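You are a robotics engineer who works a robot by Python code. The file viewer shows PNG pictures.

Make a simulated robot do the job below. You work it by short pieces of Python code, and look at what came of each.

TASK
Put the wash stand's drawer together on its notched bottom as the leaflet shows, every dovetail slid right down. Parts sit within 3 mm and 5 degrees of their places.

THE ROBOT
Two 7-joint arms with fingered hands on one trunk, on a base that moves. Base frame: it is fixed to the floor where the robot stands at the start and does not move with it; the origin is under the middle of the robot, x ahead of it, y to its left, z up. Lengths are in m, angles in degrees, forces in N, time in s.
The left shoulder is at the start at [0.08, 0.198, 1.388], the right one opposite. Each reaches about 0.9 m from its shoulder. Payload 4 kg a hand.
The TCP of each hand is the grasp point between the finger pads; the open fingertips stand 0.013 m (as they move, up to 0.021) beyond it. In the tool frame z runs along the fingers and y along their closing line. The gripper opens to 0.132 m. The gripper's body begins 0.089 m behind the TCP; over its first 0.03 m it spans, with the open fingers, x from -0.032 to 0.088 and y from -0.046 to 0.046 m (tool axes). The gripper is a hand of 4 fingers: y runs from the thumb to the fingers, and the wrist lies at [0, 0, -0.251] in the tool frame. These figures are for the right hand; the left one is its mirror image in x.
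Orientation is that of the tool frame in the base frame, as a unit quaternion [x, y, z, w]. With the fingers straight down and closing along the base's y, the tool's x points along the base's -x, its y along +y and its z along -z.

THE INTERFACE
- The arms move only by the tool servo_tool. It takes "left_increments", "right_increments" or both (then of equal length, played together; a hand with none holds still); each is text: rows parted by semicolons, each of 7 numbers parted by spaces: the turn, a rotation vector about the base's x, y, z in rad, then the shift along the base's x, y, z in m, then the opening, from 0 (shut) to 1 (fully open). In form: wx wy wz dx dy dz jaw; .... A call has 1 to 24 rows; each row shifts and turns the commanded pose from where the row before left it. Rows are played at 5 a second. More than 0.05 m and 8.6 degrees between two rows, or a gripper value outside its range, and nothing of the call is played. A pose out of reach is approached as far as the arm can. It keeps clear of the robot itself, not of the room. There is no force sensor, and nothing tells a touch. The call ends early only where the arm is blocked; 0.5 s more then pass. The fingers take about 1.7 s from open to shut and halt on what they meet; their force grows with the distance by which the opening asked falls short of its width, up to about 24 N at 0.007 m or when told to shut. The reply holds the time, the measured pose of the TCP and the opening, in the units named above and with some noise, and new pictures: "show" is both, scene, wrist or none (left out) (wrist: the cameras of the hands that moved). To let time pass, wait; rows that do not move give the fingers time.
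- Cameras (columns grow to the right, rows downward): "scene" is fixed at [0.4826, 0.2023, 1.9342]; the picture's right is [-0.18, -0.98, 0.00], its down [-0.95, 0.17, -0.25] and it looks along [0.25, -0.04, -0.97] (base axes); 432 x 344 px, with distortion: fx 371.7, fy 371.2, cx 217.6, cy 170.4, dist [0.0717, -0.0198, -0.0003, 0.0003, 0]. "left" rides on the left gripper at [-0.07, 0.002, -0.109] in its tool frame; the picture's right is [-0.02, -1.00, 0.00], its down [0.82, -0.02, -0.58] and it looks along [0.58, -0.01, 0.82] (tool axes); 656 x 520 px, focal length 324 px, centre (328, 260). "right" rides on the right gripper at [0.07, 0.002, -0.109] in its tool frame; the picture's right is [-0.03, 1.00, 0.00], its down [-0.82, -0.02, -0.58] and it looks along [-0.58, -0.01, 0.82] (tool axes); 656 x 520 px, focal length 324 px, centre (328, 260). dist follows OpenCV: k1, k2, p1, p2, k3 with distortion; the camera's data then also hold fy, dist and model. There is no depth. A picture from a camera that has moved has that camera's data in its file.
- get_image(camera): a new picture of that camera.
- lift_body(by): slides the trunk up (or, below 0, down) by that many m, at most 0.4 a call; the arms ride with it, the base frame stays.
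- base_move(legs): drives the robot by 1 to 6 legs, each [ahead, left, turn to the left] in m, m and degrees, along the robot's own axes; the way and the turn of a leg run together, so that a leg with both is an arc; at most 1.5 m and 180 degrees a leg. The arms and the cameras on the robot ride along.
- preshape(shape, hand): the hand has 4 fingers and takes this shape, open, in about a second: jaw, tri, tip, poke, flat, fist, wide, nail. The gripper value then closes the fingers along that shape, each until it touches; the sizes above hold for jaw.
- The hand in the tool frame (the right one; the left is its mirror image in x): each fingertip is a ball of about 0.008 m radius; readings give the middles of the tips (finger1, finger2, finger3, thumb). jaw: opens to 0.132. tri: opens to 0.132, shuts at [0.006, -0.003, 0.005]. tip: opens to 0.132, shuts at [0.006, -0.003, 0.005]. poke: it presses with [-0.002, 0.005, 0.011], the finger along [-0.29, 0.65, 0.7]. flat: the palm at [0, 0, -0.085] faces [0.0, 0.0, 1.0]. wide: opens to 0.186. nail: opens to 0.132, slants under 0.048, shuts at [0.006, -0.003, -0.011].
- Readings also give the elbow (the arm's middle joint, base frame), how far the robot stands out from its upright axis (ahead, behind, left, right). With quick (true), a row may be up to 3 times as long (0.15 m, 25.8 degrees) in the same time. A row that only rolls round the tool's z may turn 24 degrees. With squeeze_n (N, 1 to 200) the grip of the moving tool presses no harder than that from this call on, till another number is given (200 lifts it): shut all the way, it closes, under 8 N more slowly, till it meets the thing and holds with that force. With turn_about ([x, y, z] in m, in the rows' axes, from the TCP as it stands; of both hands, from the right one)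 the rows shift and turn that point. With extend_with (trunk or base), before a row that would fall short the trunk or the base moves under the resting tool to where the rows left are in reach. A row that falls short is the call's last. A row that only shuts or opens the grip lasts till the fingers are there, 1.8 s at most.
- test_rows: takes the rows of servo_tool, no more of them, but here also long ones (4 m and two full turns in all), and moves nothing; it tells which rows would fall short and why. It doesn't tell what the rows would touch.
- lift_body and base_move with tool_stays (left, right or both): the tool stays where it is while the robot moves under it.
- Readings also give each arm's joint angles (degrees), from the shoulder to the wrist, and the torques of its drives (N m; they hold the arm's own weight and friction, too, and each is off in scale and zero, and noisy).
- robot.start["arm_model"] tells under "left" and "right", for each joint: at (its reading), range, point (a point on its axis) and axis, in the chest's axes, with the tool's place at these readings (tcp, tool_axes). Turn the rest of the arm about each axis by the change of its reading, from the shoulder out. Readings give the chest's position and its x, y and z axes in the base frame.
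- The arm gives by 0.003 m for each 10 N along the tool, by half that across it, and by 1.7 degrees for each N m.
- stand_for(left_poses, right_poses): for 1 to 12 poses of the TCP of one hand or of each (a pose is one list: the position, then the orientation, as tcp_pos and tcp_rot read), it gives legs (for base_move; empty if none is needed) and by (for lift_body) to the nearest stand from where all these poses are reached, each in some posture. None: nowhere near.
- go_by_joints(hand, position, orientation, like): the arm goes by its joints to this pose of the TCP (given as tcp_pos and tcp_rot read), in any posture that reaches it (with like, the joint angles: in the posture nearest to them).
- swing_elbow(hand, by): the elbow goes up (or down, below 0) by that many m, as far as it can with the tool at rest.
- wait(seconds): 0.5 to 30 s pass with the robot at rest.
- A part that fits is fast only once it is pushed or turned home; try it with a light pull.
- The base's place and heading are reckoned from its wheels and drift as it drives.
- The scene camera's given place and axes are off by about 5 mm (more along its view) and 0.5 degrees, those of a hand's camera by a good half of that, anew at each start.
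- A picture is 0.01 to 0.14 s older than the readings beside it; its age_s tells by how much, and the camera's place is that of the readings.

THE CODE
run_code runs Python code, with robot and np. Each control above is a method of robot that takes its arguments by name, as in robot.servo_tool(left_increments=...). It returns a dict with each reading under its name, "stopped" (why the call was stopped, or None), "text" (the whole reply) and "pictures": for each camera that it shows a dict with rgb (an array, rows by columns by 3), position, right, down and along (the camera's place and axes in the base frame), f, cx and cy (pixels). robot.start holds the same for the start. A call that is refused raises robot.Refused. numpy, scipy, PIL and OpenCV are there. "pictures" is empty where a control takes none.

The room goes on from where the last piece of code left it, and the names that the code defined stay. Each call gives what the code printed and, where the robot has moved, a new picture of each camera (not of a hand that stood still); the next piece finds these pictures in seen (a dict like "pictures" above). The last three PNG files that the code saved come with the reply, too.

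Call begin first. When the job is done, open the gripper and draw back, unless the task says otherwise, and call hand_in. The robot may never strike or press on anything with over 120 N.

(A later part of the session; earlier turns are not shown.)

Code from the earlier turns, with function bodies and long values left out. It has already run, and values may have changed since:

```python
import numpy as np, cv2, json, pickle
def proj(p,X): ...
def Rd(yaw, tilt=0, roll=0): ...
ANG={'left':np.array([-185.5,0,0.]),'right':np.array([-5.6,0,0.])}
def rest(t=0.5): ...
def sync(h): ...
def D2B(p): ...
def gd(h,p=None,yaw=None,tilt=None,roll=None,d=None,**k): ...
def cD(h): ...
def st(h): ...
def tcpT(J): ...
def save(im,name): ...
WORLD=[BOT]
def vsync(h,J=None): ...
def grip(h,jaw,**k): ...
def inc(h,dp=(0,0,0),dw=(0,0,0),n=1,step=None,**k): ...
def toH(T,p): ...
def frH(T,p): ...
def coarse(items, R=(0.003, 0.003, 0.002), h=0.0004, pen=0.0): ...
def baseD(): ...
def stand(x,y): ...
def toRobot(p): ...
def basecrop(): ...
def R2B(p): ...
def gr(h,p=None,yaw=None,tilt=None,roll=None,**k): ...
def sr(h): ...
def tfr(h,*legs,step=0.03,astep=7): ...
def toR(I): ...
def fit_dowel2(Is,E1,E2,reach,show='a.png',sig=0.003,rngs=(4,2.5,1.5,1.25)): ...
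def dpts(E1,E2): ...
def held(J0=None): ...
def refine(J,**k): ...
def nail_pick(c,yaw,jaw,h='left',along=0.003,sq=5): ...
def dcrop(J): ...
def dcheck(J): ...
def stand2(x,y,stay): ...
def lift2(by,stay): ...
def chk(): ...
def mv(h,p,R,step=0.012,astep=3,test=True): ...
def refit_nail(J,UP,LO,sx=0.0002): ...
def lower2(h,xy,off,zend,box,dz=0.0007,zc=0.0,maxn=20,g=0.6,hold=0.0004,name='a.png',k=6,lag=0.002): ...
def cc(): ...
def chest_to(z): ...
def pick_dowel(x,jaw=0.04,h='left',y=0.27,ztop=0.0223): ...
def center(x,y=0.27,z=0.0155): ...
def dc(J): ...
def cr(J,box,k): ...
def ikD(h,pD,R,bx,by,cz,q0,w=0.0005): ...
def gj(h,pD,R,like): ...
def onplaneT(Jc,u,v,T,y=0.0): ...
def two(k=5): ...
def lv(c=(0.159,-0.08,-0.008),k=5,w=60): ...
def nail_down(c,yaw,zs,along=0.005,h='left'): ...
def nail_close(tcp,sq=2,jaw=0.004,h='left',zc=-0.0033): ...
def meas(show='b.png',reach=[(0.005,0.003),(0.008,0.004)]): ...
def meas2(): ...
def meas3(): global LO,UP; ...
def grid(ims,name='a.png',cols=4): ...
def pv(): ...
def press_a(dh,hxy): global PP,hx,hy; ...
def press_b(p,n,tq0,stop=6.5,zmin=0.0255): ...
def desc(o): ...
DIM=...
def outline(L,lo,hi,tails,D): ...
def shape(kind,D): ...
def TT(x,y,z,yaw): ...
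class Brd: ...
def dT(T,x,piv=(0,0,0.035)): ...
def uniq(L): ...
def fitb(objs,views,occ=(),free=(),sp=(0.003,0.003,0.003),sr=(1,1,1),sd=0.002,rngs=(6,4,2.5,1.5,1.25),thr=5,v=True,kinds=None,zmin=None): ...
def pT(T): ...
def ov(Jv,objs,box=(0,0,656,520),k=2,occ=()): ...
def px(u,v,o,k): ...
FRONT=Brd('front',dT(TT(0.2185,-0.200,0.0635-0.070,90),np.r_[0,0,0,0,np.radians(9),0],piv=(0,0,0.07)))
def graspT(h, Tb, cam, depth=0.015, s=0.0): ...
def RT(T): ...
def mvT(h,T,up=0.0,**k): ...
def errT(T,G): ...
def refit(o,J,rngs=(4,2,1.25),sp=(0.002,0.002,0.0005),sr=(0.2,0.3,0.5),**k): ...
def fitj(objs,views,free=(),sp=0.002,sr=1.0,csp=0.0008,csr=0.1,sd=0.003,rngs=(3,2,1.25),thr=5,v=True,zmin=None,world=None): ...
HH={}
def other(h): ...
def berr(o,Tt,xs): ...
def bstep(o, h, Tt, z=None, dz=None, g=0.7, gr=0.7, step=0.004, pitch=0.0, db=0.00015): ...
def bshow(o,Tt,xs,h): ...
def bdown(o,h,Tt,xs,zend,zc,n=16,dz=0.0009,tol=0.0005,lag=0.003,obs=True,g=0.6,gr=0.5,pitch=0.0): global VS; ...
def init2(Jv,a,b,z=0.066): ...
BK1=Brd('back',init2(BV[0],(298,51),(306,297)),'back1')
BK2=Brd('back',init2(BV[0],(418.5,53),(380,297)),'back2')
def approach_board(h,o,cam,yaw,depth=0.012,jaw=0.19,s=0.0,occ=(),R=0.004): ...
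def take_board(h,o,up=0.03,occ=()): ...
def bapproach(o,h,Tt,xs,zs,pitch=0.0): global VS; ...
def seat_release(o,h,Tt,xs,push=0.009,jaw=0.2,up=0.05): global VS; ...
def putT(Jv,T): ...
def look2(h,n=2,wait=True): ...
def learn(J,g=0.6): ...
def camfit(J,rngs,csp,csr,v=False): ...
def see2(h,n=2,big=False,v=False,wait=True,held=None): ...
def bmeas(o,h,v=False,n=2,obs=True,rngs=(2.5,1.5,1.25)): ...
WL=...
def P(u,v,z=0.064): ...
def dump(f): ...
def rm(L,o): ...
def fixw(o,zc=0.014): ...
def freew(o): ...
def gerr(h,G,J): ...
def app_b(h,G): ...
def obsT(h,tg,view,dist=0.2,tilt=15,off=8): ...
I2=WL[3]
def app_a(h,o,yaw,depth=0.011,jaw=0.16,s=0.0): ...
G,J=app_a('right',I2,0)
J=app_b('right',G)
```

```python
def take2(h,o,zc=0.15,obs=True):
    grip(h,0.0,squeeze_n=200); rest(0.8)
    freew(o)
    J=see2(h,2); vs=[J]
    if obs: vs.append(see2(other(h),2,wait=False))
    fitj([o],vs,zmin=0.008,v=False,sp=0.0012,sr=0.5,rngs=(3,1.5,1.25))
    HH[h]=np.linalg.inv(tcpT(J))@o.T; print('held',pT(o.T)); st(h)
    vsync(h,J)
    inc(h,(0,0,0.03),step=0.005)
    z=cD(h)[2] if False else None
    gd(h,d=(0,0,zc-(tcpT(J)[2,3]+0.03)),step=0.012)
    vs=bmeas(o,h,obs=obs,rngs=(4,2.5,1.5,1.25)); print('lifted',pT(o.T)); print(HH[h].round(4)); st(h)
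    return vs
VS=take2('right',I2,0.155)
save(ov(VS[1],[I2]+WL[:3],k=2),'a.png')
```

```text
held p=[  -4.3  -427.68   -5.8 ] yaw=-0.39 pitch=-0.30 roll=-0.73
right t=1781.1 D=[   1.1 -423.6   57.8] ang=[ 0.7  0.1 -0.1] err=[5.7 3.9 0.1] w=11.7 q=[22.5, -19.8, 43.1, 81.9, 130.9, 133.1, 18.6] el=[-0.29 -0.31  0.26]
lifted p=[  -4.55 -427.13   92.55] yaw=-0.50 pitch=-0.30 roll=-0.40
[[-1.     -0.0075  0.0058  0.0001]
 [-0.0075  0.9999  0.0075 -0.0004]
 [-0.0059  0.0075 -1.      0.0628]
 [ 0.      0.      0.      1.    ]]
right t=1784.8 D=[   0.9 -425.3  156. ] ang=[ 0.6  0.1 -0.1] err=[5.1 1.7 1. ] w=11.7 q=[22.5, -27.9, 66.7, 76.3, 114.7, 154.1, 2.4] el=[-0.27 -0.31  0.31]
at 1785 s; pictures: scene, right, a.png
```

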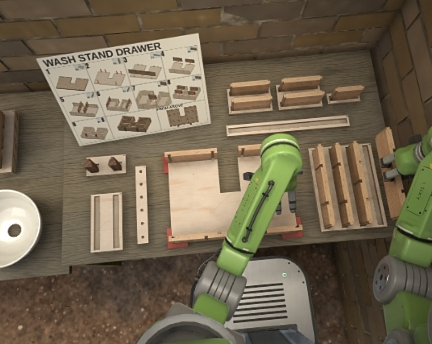

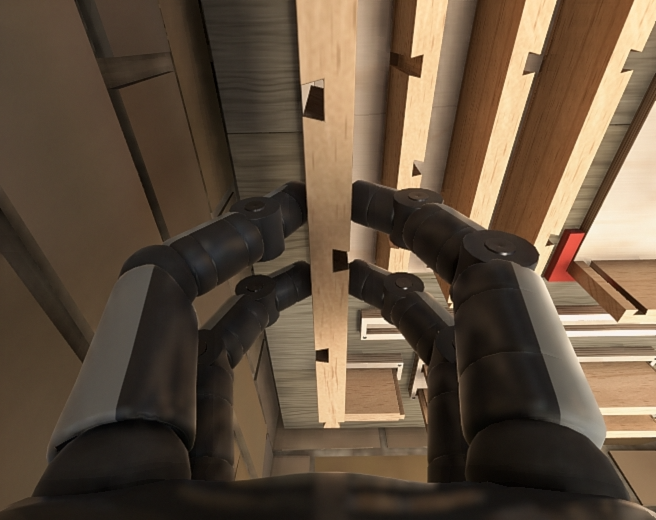

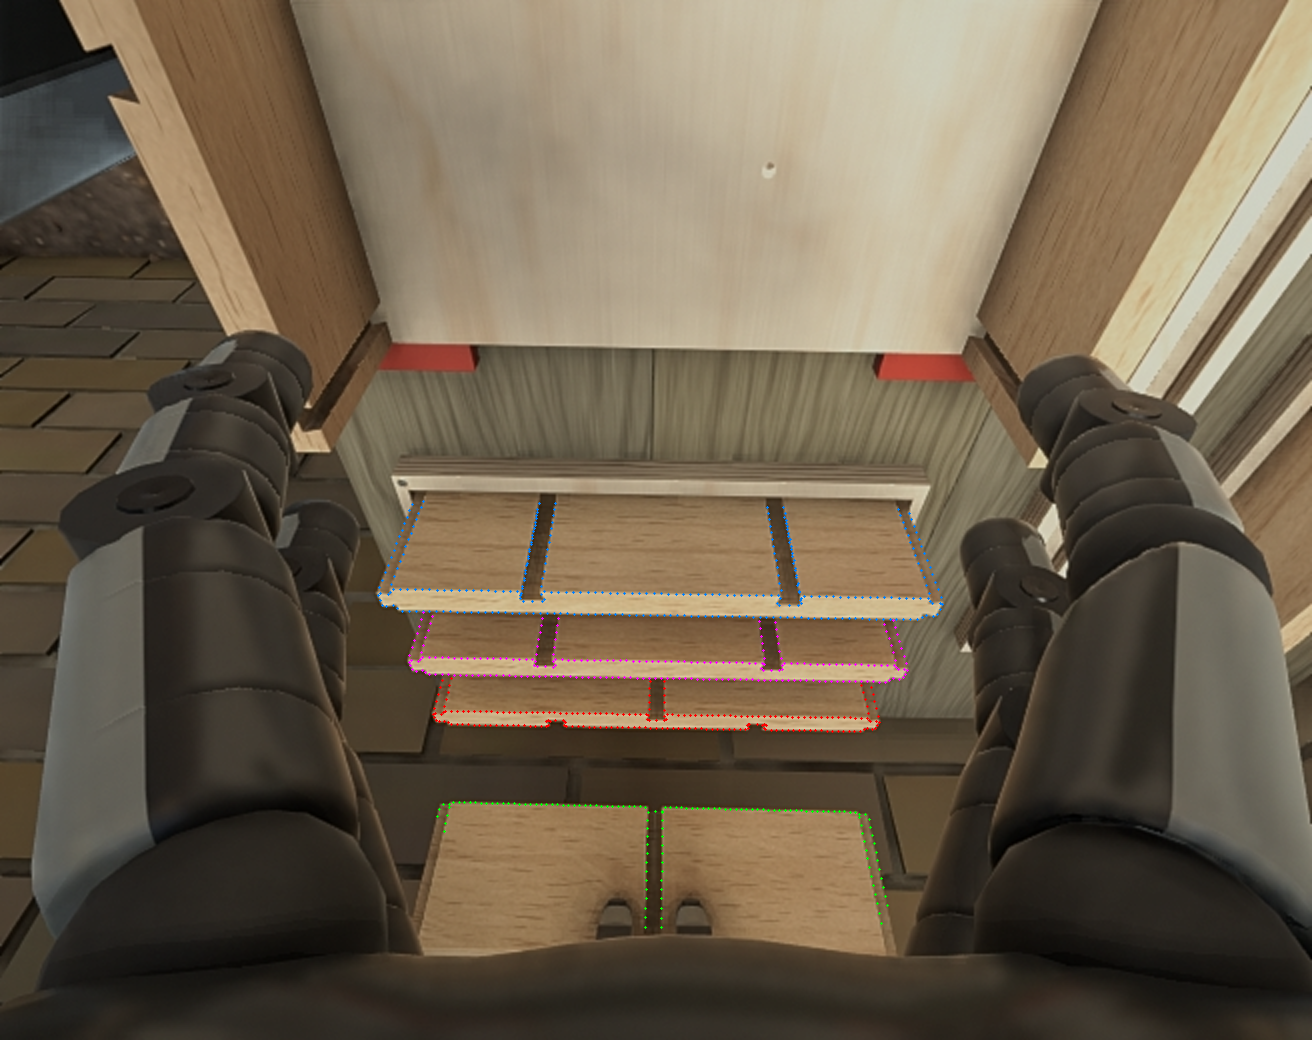

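```python
sync('left'); sync('right')
gd('left',(0.02,0.10,0.16),yaw=-280,tilt=10,step=0.025)
gd('right',(0.0,-0.17,0.156),step=0.02)
stand(-0.40,0.09); sync('left'); sync('right')
st('left'); st('right'); print(baseD())
gd('right',(0.0,0.02,0.156),yaw=90,astep=5,step=0.02)
gd('right',(0.0,0.045,0.156),yaw=180,astep=5,step=0.02)
st('right')
```

```text
base at [-0.3987  0.088 ] [0.2983, 0.2565, -4.8] None
left t=1793.2 D=[ 25.1 293.3 157.4] ang=[-280.1   10.3   -0. ] err=[0. 0. 0.] w=132.0 q=[6.3, -24.4, 63.7, 74.1, 78.5, -156.8, -125.2] el=[-0.26  0.3   0.32]
right t=1793.2 D=[  4.6  23.9 156.3] ang=[0.6 0.1 0.1] err=[0. 0. 0.] w=11.6 q=[-20.5, -20.4, 51.5, 87.0, 105.8, 164.0, 36.4] el=[-0.27 -0.08  0.3 ]
[-0.3987  0.088 ]
right t=1802.2 D=[ -1.9  44.6 157.2] ang=[180.2  -0.1  -0.1] err=[-1.9 -0.4  1.2] w=11.8 q=[-24.4, -36.7, 83.3, 60.2, 128.8, 136.0, -115.9] el=[-0.28 -0.08  0.36]
at 1802 s; pictures: scene, right, left
```

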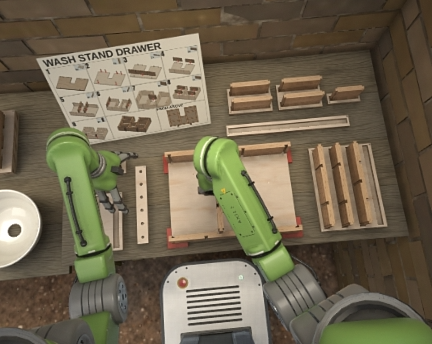

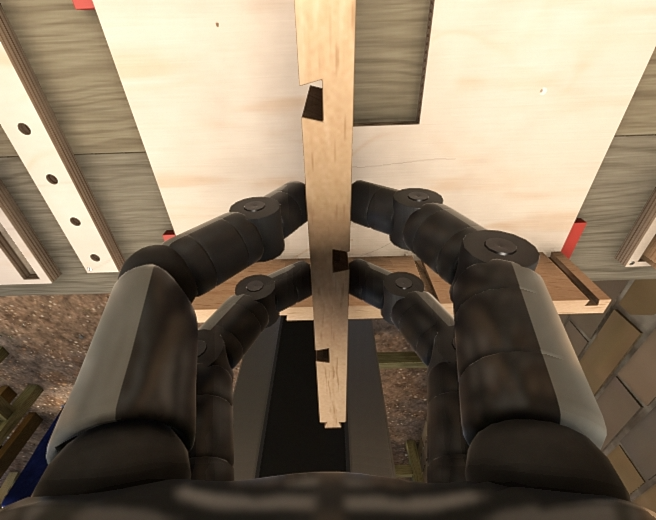

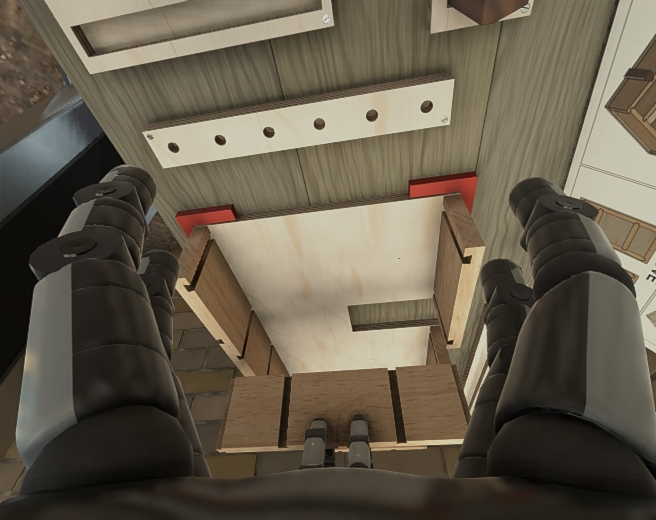

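```python
p,yw,tl=obsT('left',(0.115,0.045,0.075),-125,dist=0.235,tilt=20,off=6); print(p,yw,tl)
gd('left',(0.15,0.2,0.16),yaw=yw,tilt=tl,step=0.025)
gd('left',p,yaw=yw,tilt=tl,step=0.02); st('left')
JR=see2('right',2,big=True,v=True,held=I2); JL=see2('left',2,big=True,v=True)
fitj([I2],[JR,JL],rngs=(5,3,2,1.25),sp=0.002,sr=0.7)
HH['right']=np.linalg.inv(tcpT(JR))@I2.T
save(ov(JL,[I2,BK1,BK2,FRONT],k=2),'a.png'); save(ov(JR,[I2,BK1,BK2,FRONT],k=2),'b.png')
```

```text
[0.1597 0.1054 0.1498] -305 20
left t=1805.7 D=[160.2 103.3 151.3] ang=[-305.1   20.1   -0.2] err=[ 0.5 -2.1  1.5] w=132.0 q=[-13.4, 26.8, 31.6, 41.8, 70.8, -136.7, -146.3] el=[-0.09  0.24  0.37]
  cam right 243 242 0.08 [ 0.02 -0.    0.  ] [ 0.  0. -0.]
  cam left 1193 1071 0.17 [0.   0.01 0.01] [-0. -0.  0.]
  fit n=1788 inl=1632 med=0.15 [(0, 0, 136), (0, -1, 243), (1, 0, 218), (1, -1, 1191)] cam [[-0.2, -0.2, 0.0], [-0.0, 0.0, -0.0]]
   inner2 p=[-2.57 38.25 93.66] yaw=179.16 pitch=-0.41 roll=-0.17 sd [0.12 0.11 0.1 ] [0.09 0.05 0.03]
at 1807 s; pictures: scene, left, a.png, b.png
```

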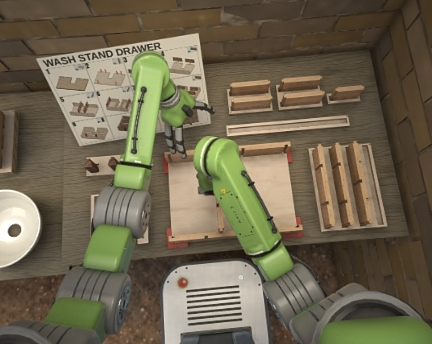

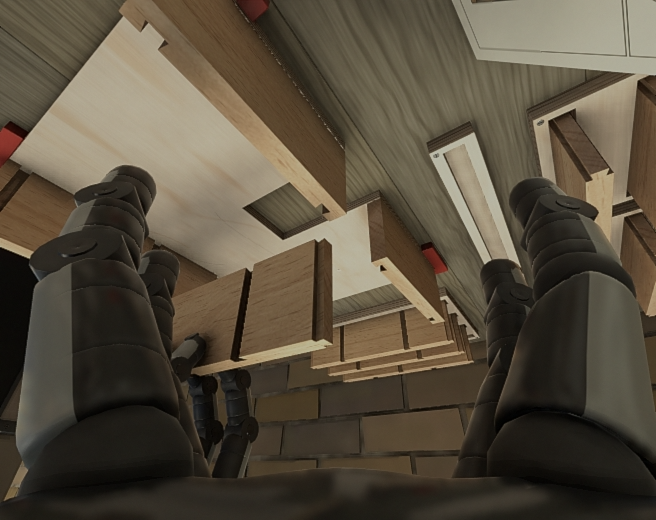

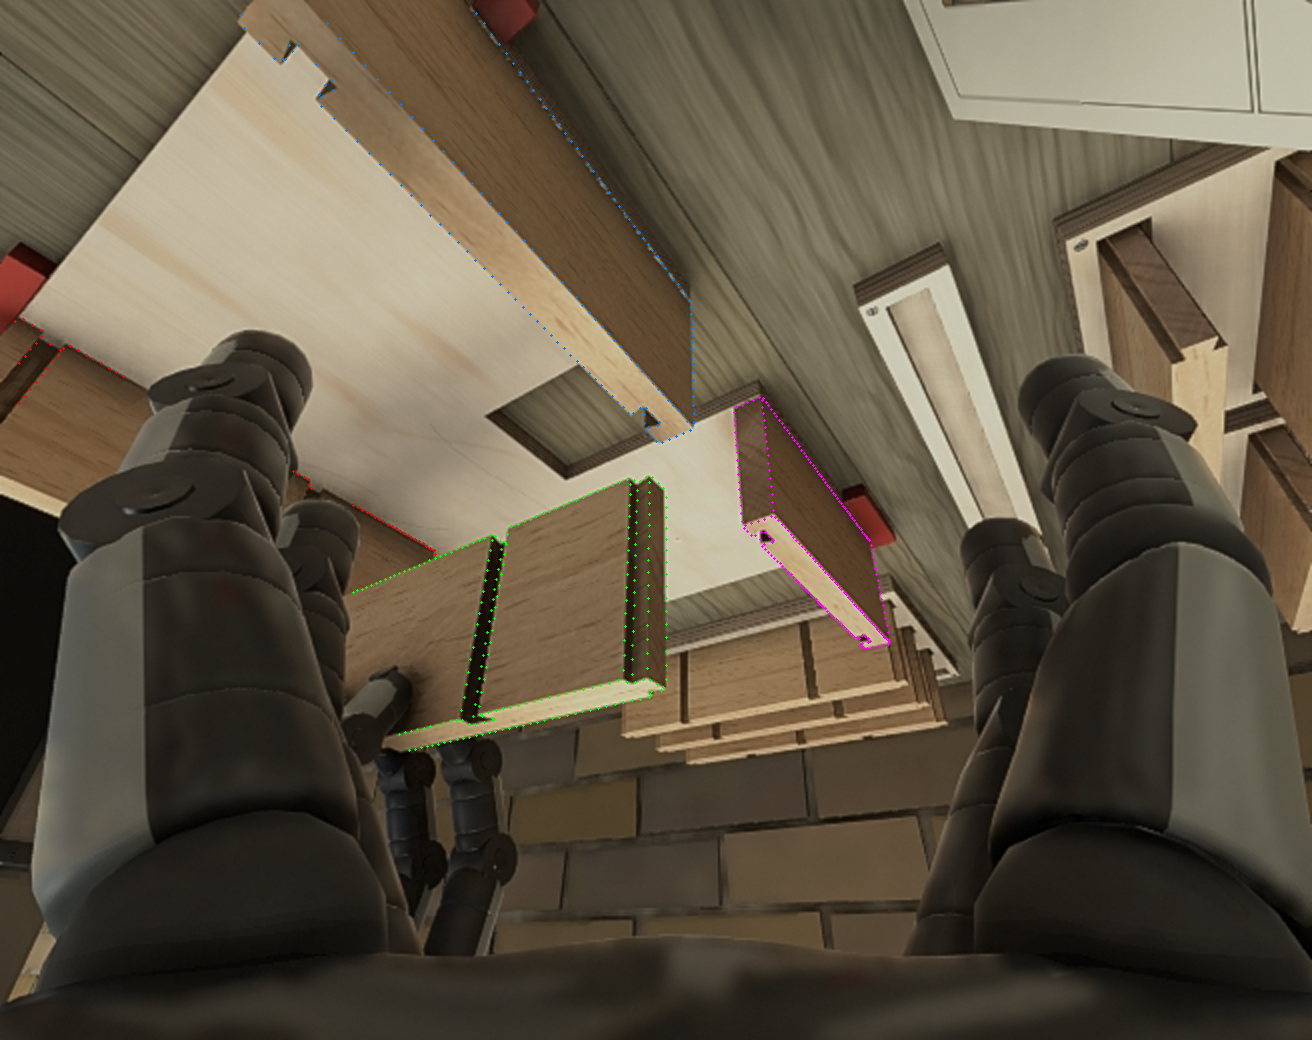

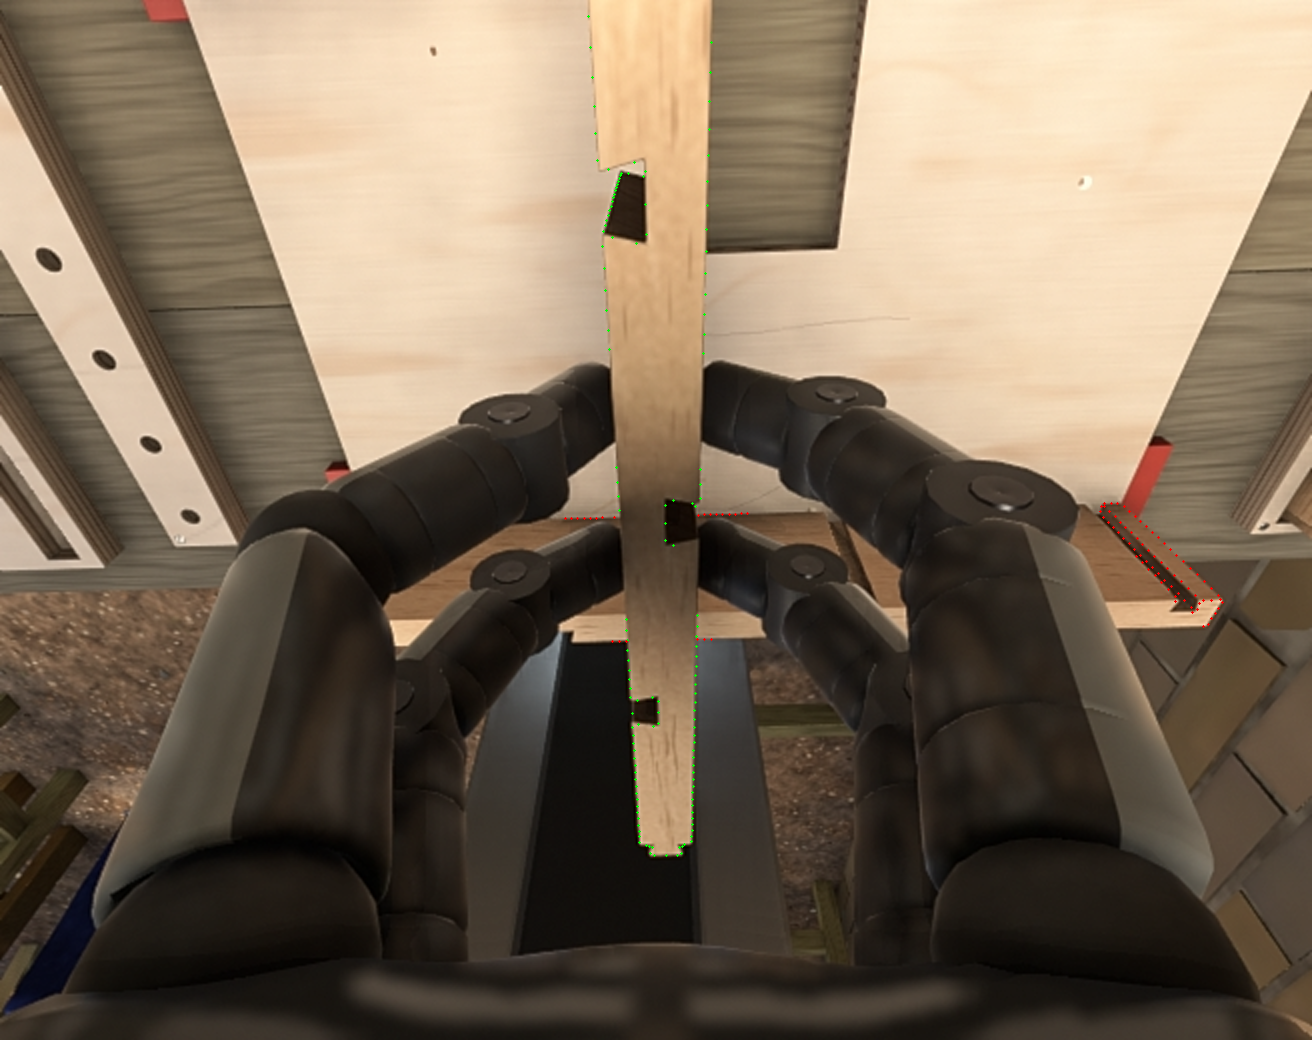

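```python
def slotp(o,p,z=0.07):
    l=toH(o.T,np.array([p[0],p[1],z])) if False else (np.linalg.inv(o.T)@np.r_[p[0],p[1],z,1])[:3]
    xs={'front':[DIM['se'],-DIM['se'],DIM['si'],-DIM['si'],DIM['sp'],-DIM['sp']],'back':[0.06355,-0.06355],'side':[DIM['sw1'],DIM['sw2']],'inner':[DIM['sw1'],DIM['sw2'],0]}[o.kind]
    x=min(xs,key=lambda a:abs(a-l[0])); assert abs(x-l[0])<0.004
    return (o.T@np.r_[x,np.sign(l[1])*0.0075,z,1])[:3]
def target(oa,pa,ob,pb):
    # board -X end in oa, +X end in ob
    a=slotp(oa,pa); b=slotp(ob,pb); m=(a+b)/2
    print('slots',np.round(a*1000,2),np.round(b*1000,2),'gap %.2f'%(np.linalg.norm(b-a)*1000))
    return TT(m[0],m[1],0,np.degrees(np.arctan2(b[1]-a[1],b[0]-a[0])))
def refw(objs,views,sp=0.0005,sr=0.3,**k):
    W=[w for w in WORLD if not any(w is o for o in objs)]
    fitj(objs,views,sp=sp,sr=sr,rngs=(2,1.25),world=W,**k)
for o in (FRONT,BK1,BK2): print(o.name,pT(o.T))
Ts={o.name:o.T.copy() for o in (FRONT,BK1,BK2)}
refw([BK1,BK2,FRONT],[JR,JL])
TI2=target(BK1,(0.115,0.045),FRONT,(-0.115,0.045)); print(pT(TI2))
save(ov(JL,[I2,BK1,BK2,FRONT],box=(100,0,400,260),k=5),'a.png')
```

```text
front p=[-122.55    0.14    0.21] yaw=90.02 pitch=-0.08 roll=0.16
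back1 p=[122.41 108.48  -0.07] yaw=-90.08 pitch=-0.03 roll=0.25
back2 p=[ 122.73 -109.3     0.26] yaw=-89.97 pitch=0.01 roll=0.31
  fit n=1461 inl=1356 med=0.11 [(0, 2, 80), (0, -1, 168), (1, 0, 160), (1, 1, 190), (1, 2, 60), (1, -1, 803)] cam [[-0.1, 0.2, -0.0], [-0.0, -0.1, 0.3]]
   back1 p=[122.7  108.47   0.1 ] yaw=-89.99 pitch=-0.01 roll=0.69 sd [0.17 0.14 0.29] [0.18 0.1  0.11]
   back2 p=[ 122.85 -109.36    0.  ] yaw=-89.95 pitch=-0.04 roll=0.18 sd [0.17 0.4  0.27] [0.12 0.16 0.08]
   front p=[-122.76    0.39    0.43] yaw=89.95 pitch=-0.09 roll=0.26 sd [0.26 0.12 0.24] [0.09 0.19 0.11]
slots [114.37  44.93  70.02] [-114.9    45.42   70.46] gap 229.27
p=[-0.26 45.17  0.  ] yaw=179.88 pitch=0.00 roll=0.00
at 1807 s; pictures: a.png
```

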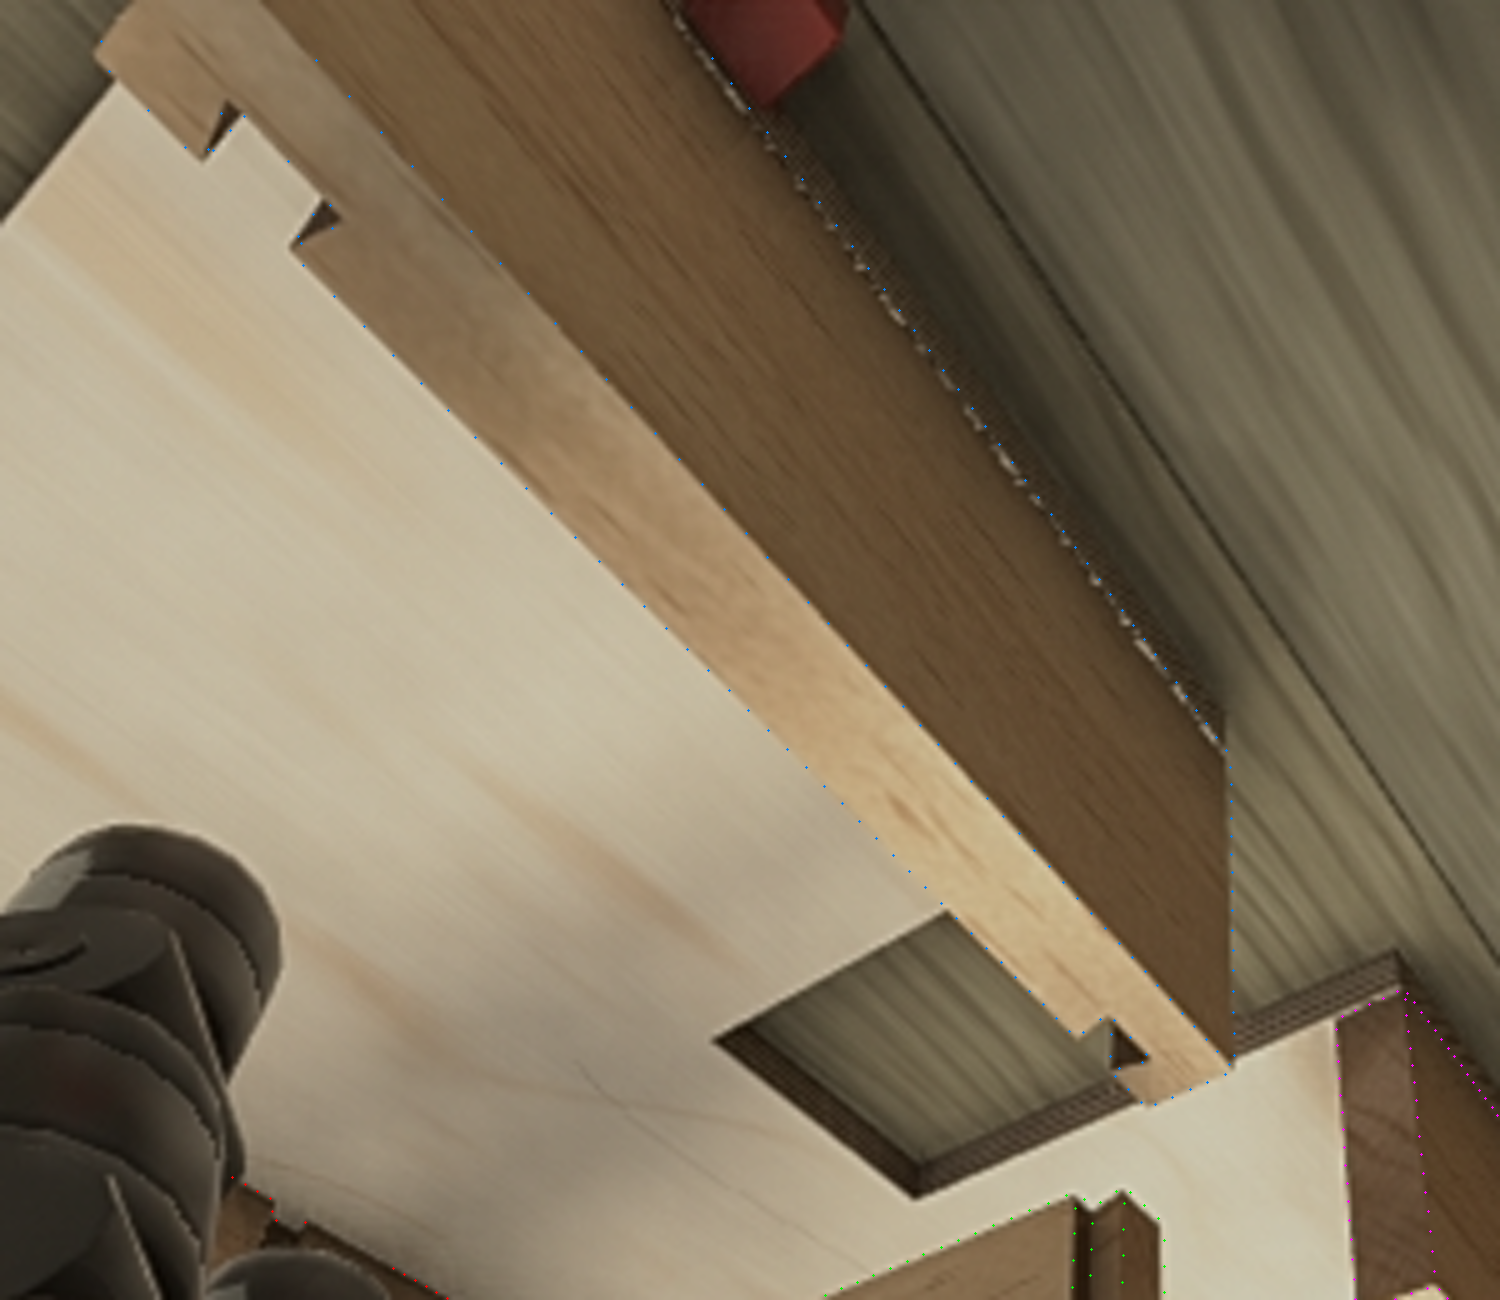

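```python
dump(fitj)
```

```text
fitj: world if_not_none WORLD jump_forward world for_iter ->w any w <code> objs () () if_false jump_backward w jump_backward ->world ->w objs for_iter .T .copy () jump_backward ->o ->T0 views for_iter ->Jv camT Jv () jump_backward ->Jv ->C0 len objs () ->n len views () ->m 6 n m + * ->nf np .zeros nf len free () + () ->x dict DIM () ->D0 np .r_ np .tile np .r_ np .broadcast_to sp 3 () np .radians np .broadcast_to sr 3 () () [] n () np .tile np .r_ csp 3 * np .radians csr () 3 * [] m () np .full len free () sd () [] ->sig C0 n <code> ->cam <code> ->put rngs for_iter ->rng ->M enumerate views () for_iter ->j ->Jv uniq list objs () WORLD + OCC + Jv .get 'xocc' () + () ->oc enumerate objs () for_iter ->k ->o edges Jv, o oc rng thr ('thr',) () ->idx ->uv ->nr zmin if_none len idx () if_false o .pts () 0 [] idx 2 [] zmin > ->ok idx ok [] uv ok [] nr ok [] ->nr ->uv ->idx len idx () if_true jump_backward M .append j k idx uv nr () jump_backward ->W world for_iter ->o edges Jv, o oc min rng 2.5 () 7 ('thr',) () ->idx ->uv ->nr len idx () if_true jump_backward W .append o .pts () 0 [] idx [] uv nr () jump_backward W if_true jump_backward M .append j -1 range 3 () for_iter ->i np .vstack W for_iter i [] jump_backward ->w () jump_backward ->w ->i () () jump_backward D0 M T0 cam free m nf objs views <code> ->raw max 0.4 rng 5 / () ->c c raw sig <code> ->res least_squares res x sig ('x_scale',) () ->s s .x ->x enumerate free () for_iter ->j ->f D0 f [] x nf j + [] + DIM f ->[] jump_backward enumerate objs () for_iter ->k ->o dT T0 k [] x 6 k * 6 k * 6 + () o ->.T free if_true jump_backward o .build () jump_backward enumerate views () for_iter ->j ->Jv put Jv cam j x () () jump_backward jump_backward raw x () ->r np .linalg .inv .jac .T s .jac @ () ->Cv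 np .sqrt np .diag Cv () () ->C v if_false print '  fit n=%d inl=%d med=%.2f' len r () np .abs r () 0.6 < .sum () np .median np .abs r () () % M for_iter ->a a 0 [] a 1 [] len a 2 [] () jump_backward ->a 'cam' range m () for_iter ->j np .round x 6 n j + * 6 n j + * 3 + 1000 * 1 () .tolist () jump_backward ->j () enumerate objs () for_iter ->k ->o print '  ' o .name pT o .T () 'sd' np .round C 6 k * 6 k * 3 + 1000 * 2 () np .round np .degrees C 6 k * 3 + 6 k * 6 + () 2 () () jump_backward free if_false print '  ' enumerate free () for_iter ->j ->f f round float DIM f [] () 1000 * 2 () round float C nf j + [] () 1000 * 2 () jump_backward ->f ->j () r return_value ->w ->o ->Jv ->w ->w ->i ->a ->j ->f ->j
at 1807 s; pictures: none, as the robot has not moved
```

```python
def flat(o):
    o.T=TT(o.T[0,3],o.T[1,3],0,np.degrees(np.arctan2(o.T[1,0],o.T[0,0])))
def refw(objs,views,sp=0.0005,**k):
    for o in objs: flat(o)
    fitj(objs,views,sp=(sp,sp,1e-5),sr=(1e-3,1e-3,0.2),rngs=(2,1.25),**k)
for o in (FRONT,BK1,BK2): o.T=Ts[o.name].copy()
refw([BK1,BK2,FRONT],[JR,JL])
TI2=target(BK1,(0.115,0.045),FRONT,(-0.115,0.045)); print(pT(TI2))
XS=(-0.118,0.118)
VS=bmeas(I2,'right'); bshow(I2,TI2,XS,'right')
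bapproach(I2,'right',TI2,XS,(0.086,0.079,0.077))
refw([BK1,BK2,FRONT],VS); TI2=target(BK1,(0.115,0.045),FRONT,(-0.115,0.045)); print(pT(TI2))
uv=proj(VS[1],D2B(np.array([0.118,0.045,0.075]))) if False else None
save(cr(VS[1],(280,180,380,280),14),'a.png')
```

```text
fit n=1441 inl=1332 med=0.12 [(0, 2, 77), (0, -1, 168), (1, 0, 156), (1, 1, 178), (1, 2, 56), (1, -1, 806)] cam [[-0.0, 0.0, -0.0], [0.1, 0.0, -0.1]]
   back1 p=[121.96 108.46   0.  ] yaw=-90.04 pitch=-0.00 roll=0.00 sd [0.13 0.11 0.01] [0.   0.   0.06]
   back2 p=[ 122.71 -109.3    -0.  ] yaw=-89.99 pitch=-0.00 roll=-0.00 sd [0.1  0.24 0.01] [0.   0.   0.07]
   front p=[-123.06    0.32    0.  ] yaw=90.06 pitch=-0.00 roll=0.00 sd [0.16 0.11 0.01] [0.   0.   0.06]
slots [114.42  44.91  70.  ] [-115.61   45.47   70.  ] gap 230.02
p=[-0.59 45.19  0.  ] yaw=179.86 pitch=0.00 roll=0.00
   [[-2.04, -8.49, 92.96], [-2.01, -5.25, 94.77]] roll -0.10 [ 7.1 17.1  6.3]
   [[-2.04, -8.49, 92.96], [-2.01, -5.25, 94.77]] roll -0.10 [ 7.1 17.1  6.3]
   [[0.27, -0.35, 86.43], [0.27, -0.14, 85.87]] roll -0.13 [ 7.3 17.   6.4]
   [[-0.14, -0.37, 79.1], [-0.14, -0.03, 78.59]] roll -0.18 [ 7.4 17.2  6.2]
   [[0.0, -0.35, 77.09], [0.01, 0.02, 76.56]] roll -0.21 [ 7.2 16.8  6. ]
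  fit n=1509 inl=1378 med=0.12 [(0, 2, 80), (0, -1, 152), (1, 0, 150), (1, 1, 178), (1, 2, 146), (1, -1, 803)] cam [[0.0, 0.1, -0.0], [-0.0, -0.0, 0.0]]
   back1 p=[121.94 108.51   0.  ] yaw=-90.03 pitch=-0.00 roll=0.00 sd [0.13 0.11 0.01] [0.   0.   0.06]
   back2 p=[ 122.69 -109.25   -0.  ] yaw=-90.00 pitch=-0.00 roll=-0.00 sd [0.1  0.25 0.01] [0.   0.   0.07]
   front p=[-122.94    0.36   -0.  ] yaw=90.12 pitch=-0.00 roll=0.00 sd [0.15 0.11 0.01] [0.   0.   0.05]
slots [114.4   44.97  70.  ] [-115.54   45.53   70.  ] gap 229.95
p=[-0.57 45.25  0.  ] yaw=179.86 pitch=0.00 roll=0.00
at 1811 s; pictures: scene, right, a.png
```

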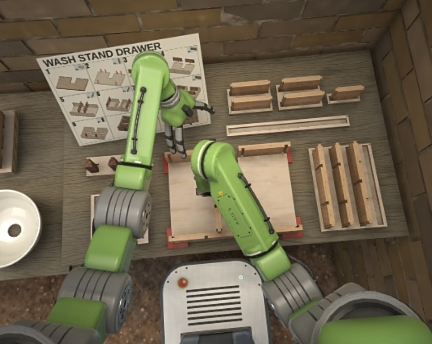

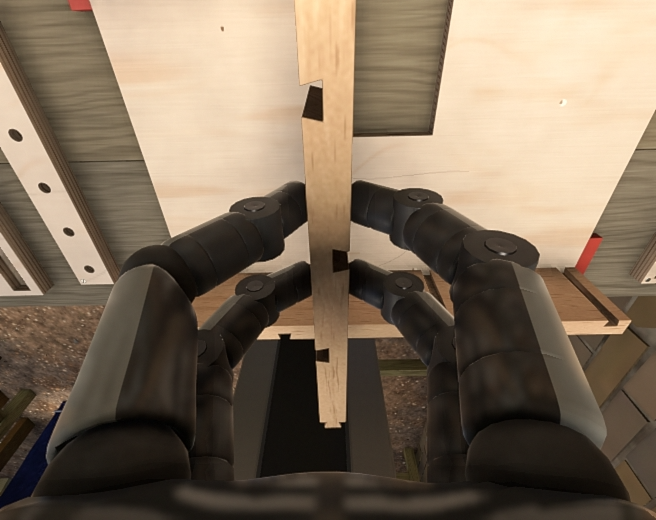

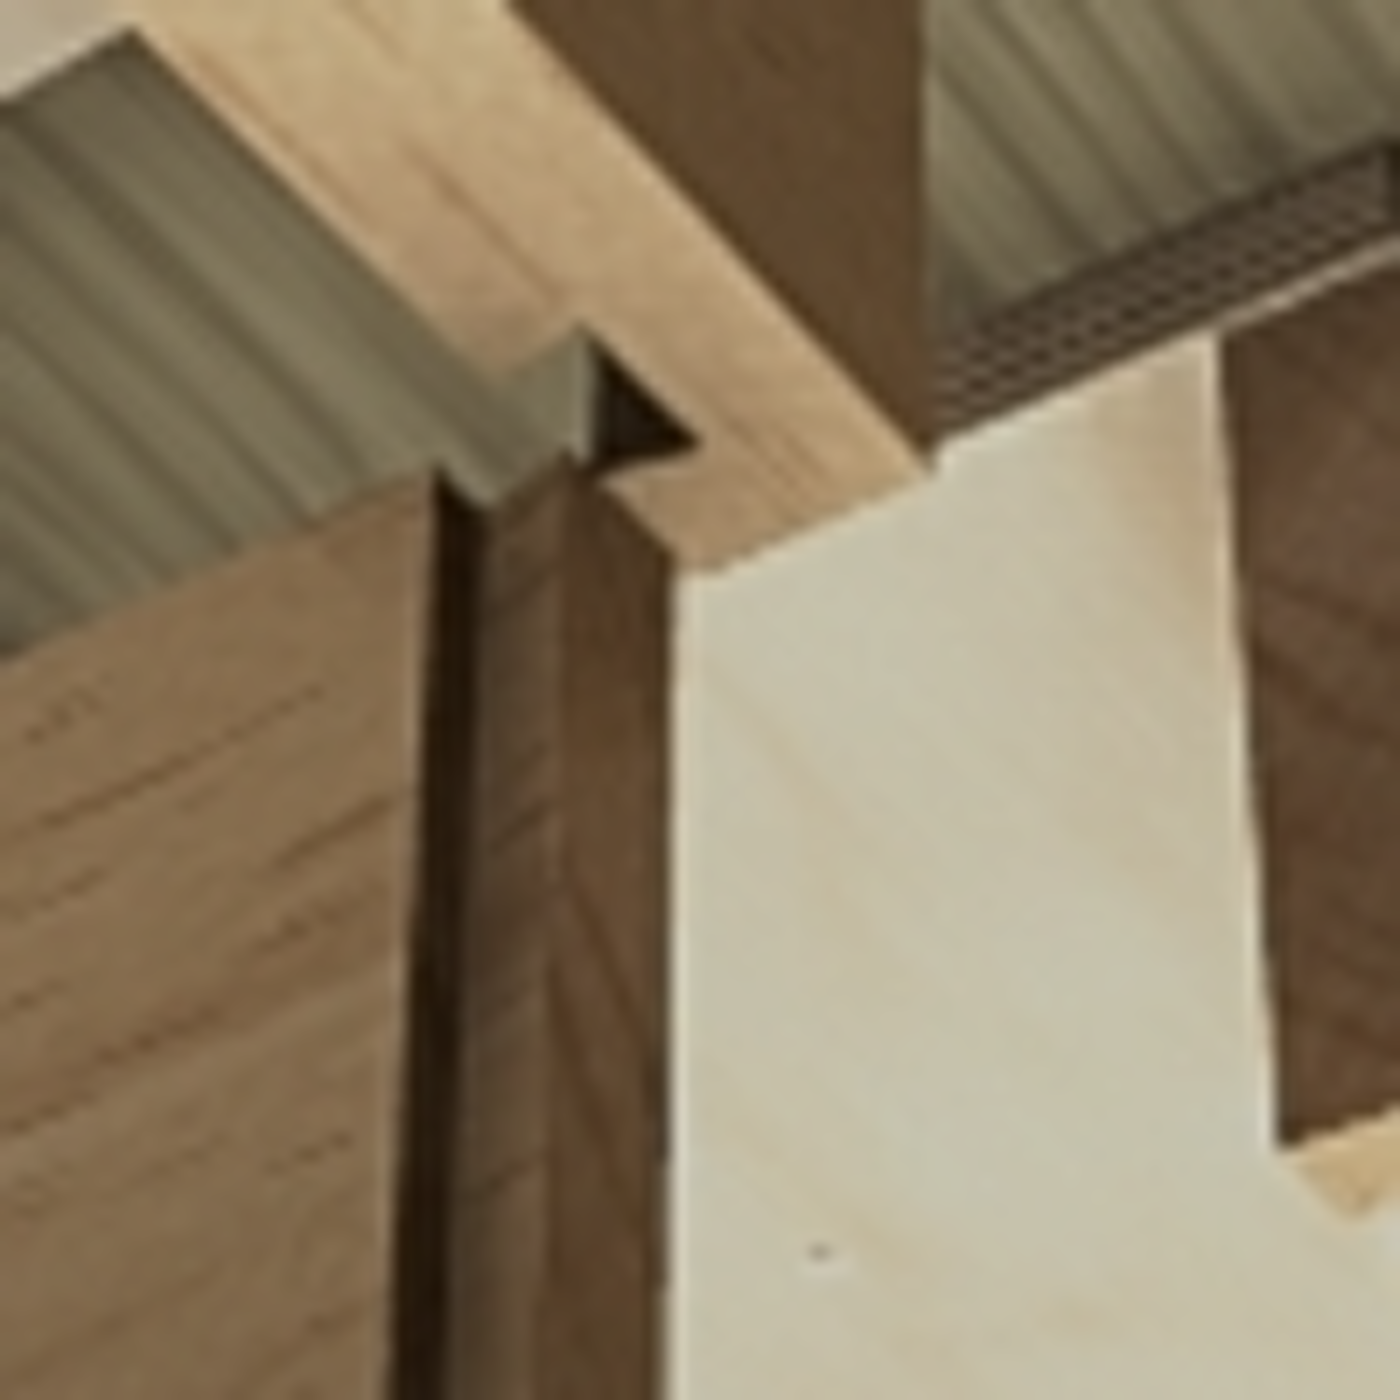

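```python
bdown(I2,'right',TI2,XS,0.064,0.070,n=20,dz=0.0009,tol=0.0005,lag=0.0025)
save(cr(VS[1],(280,180,380,280),14),'a.png')
```

```text
[[-0.46, -0.49, 75.22], [-0.45, -0.32, 77.13]] roll 0.22 [ 8.  16.9  5.8]
   [[-0.32, 0.57, 75.07], [-0.32, -1.35, 75.23]] roll 0.26 [ 7.5 16.9  6.1]
   [[-0.27, 0.18, 74.02], [-0.27, 0.36, 74.28]] roll -0.24 [ 7.4 16.7  6.5]
   [[-0.27, 0.15, 73.99], [-0.27, 0.31, 74.25]] roll -0.24 [ 7.7 17.2  6.2]
   [[-0.16, 0.06, 72.88], [-0.16, 0.24, 73.19]] roll -0.26 [ 7.4 17.1  6.4]
   [[0.64, 0.27, 72.37], [0.65, 0.42, 70.99]] roll 0.27 [ 7.4 17.   6.4]
   [[-0.1, -0.62, 71.2], [-0.09, -0.47, 72.16]] roll 0.22 [ 7.8 17.   6.1]
   [[0.8, 0.86, 71.28], [0.8, 1.01, 70.4]] roll -0.24 [ 7.7 17.3  6.1]
   [[0.7, -0.75, 71.04], [0.71, -0.61, 70.57]] roll 0.24 [ 7.6 16.8  6.5]
   [[-0.18, -0.73, 70.91], [-0.18, -0.61, 70.45]] roll 0.26 [ 7.7 16.7  5.9]
   [[-0.07, -0.14, 70.77], [-0.07, 0.02, 70.41]] roll -0.25 [ 7.4 17.3  6.2]
   [[0.05, 1.2, 69.72], [0.05, -0.3, 69.13]] roll -0.09 [ 7.2 17.   6.7]
   [[0.07, 1.19, 69.71], [0.07, -0.31, 69.12]] roll -0.10 [ 7.4 16.8  6.3]
   [[0.61, 0.28, 69.63], [0.63, -0.62, 66.42]] roll -0.28 [ 7.6 16.6  6. ]
   [[1.01, 0.41, 69.78], [1.06, -0.55, 64.7]] roll 0.50 [ 6.5 15.3  5.6]
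   [[1.23, 0.17, 69.84], [1.3, -0.63, 64.37]] roll -0.11 [ 6.7 15.5  5.6]
   [[1.59, 0.15, 69.77], [1.68, -0.52, 63.28]] roll -0.04 [ 6.1 14.3  5.1]
   [[1.98, 0.19, 69.89], [2.08, -0.37, 62.72]] roll 0.43 [ 6.  14.3  5.1]
   [[2.08, 0.2, 69.81], [2.23, -0.37, 61.45]] roll 0.42 [ 5.6 13.8  4.5]
   [[1.56, 0.16, 69.55], [1.65, -0.37, 62.81]] roll 0.58 [ 6.5 14.   4.5]
at 1831 s; pictures: scene, right, a.png
```

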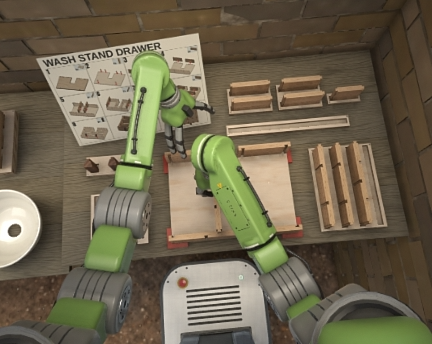

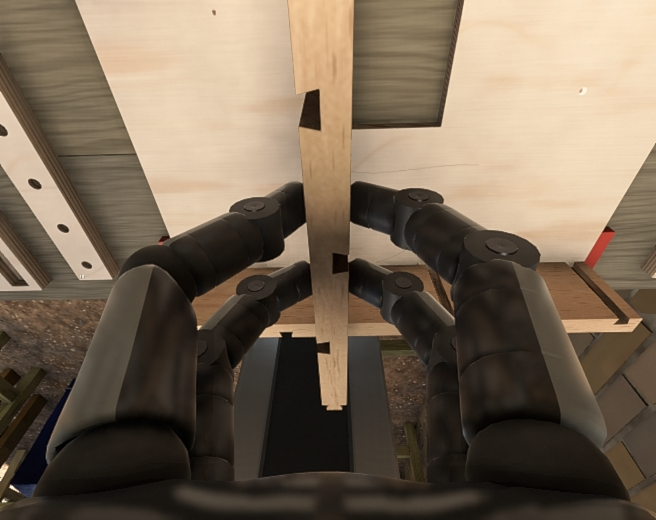

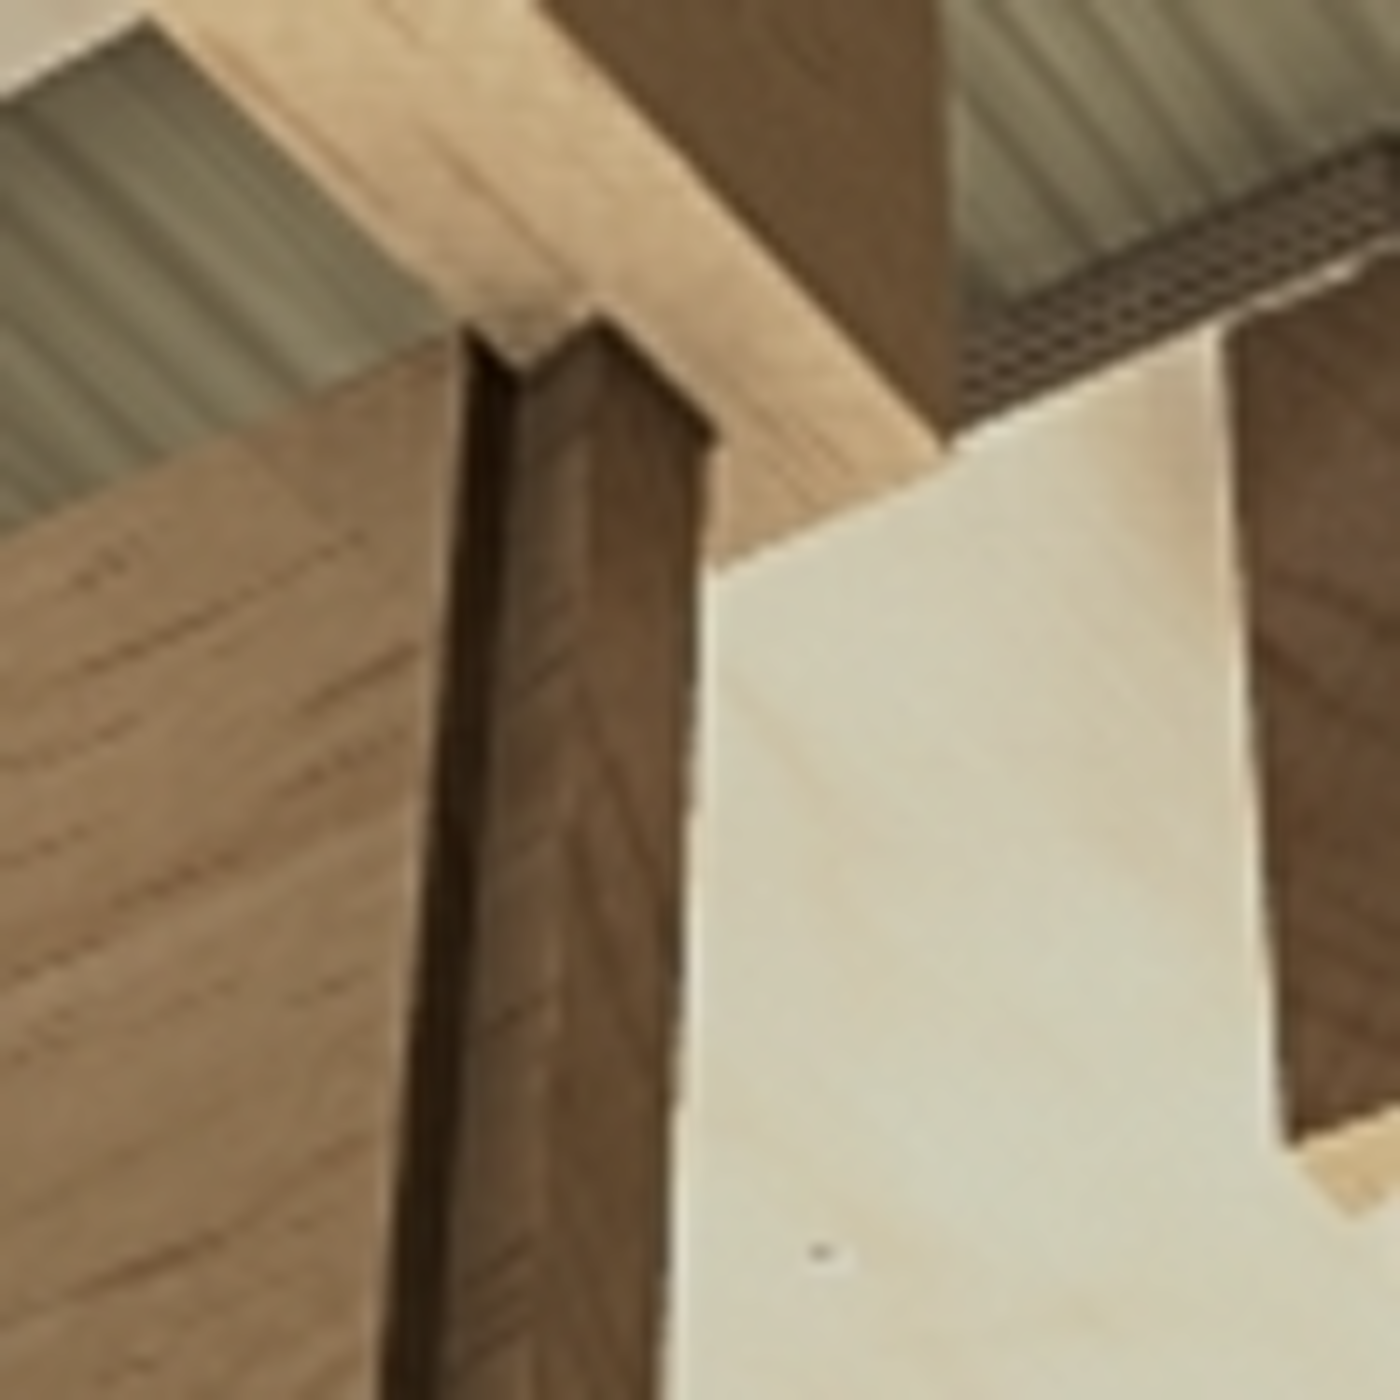

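```python
for i in range(3):
    inc('right',(0,0,0.0013)); VS=bmeas(I2,'right'); bshow(I2,TI2,XS,'right')
print(HH['right'].round(4)); print(pT(tcpT(VS[0])))
save(cr(VS[1],(280,180,380,280),14),'a.png')
```

```text
[[1.42, 0.22, 69.64], [1.5, -0.48, 63.5]] roll 0.67 [ 6.  13.5  4.6]
   [[0.63, 0.01, 69.39], [0.67, -0.69, 65.27]] roll 0.06 [ 5.7 14.   4.8]
   [[0.58, 0.04, 69.46], [0.6, -0.71, 66.38]] roll 0.11 [ 6.1 14.1  4.6]
[[-0.9968  0.0084 -0.0789  0.0049]
 [ 0.0089  0.9999 -0.0051  0.0003]
 [ 0.0789 -0.0058 -0.9969  0.0627]
 [ 0.      0.      0.      1.    ]]
p=[ -0.71  45.05 130.79] yaw=-0.45 pitch=3.78 roll=-179.81
at 1834 s; pictures: scene, a.png
```

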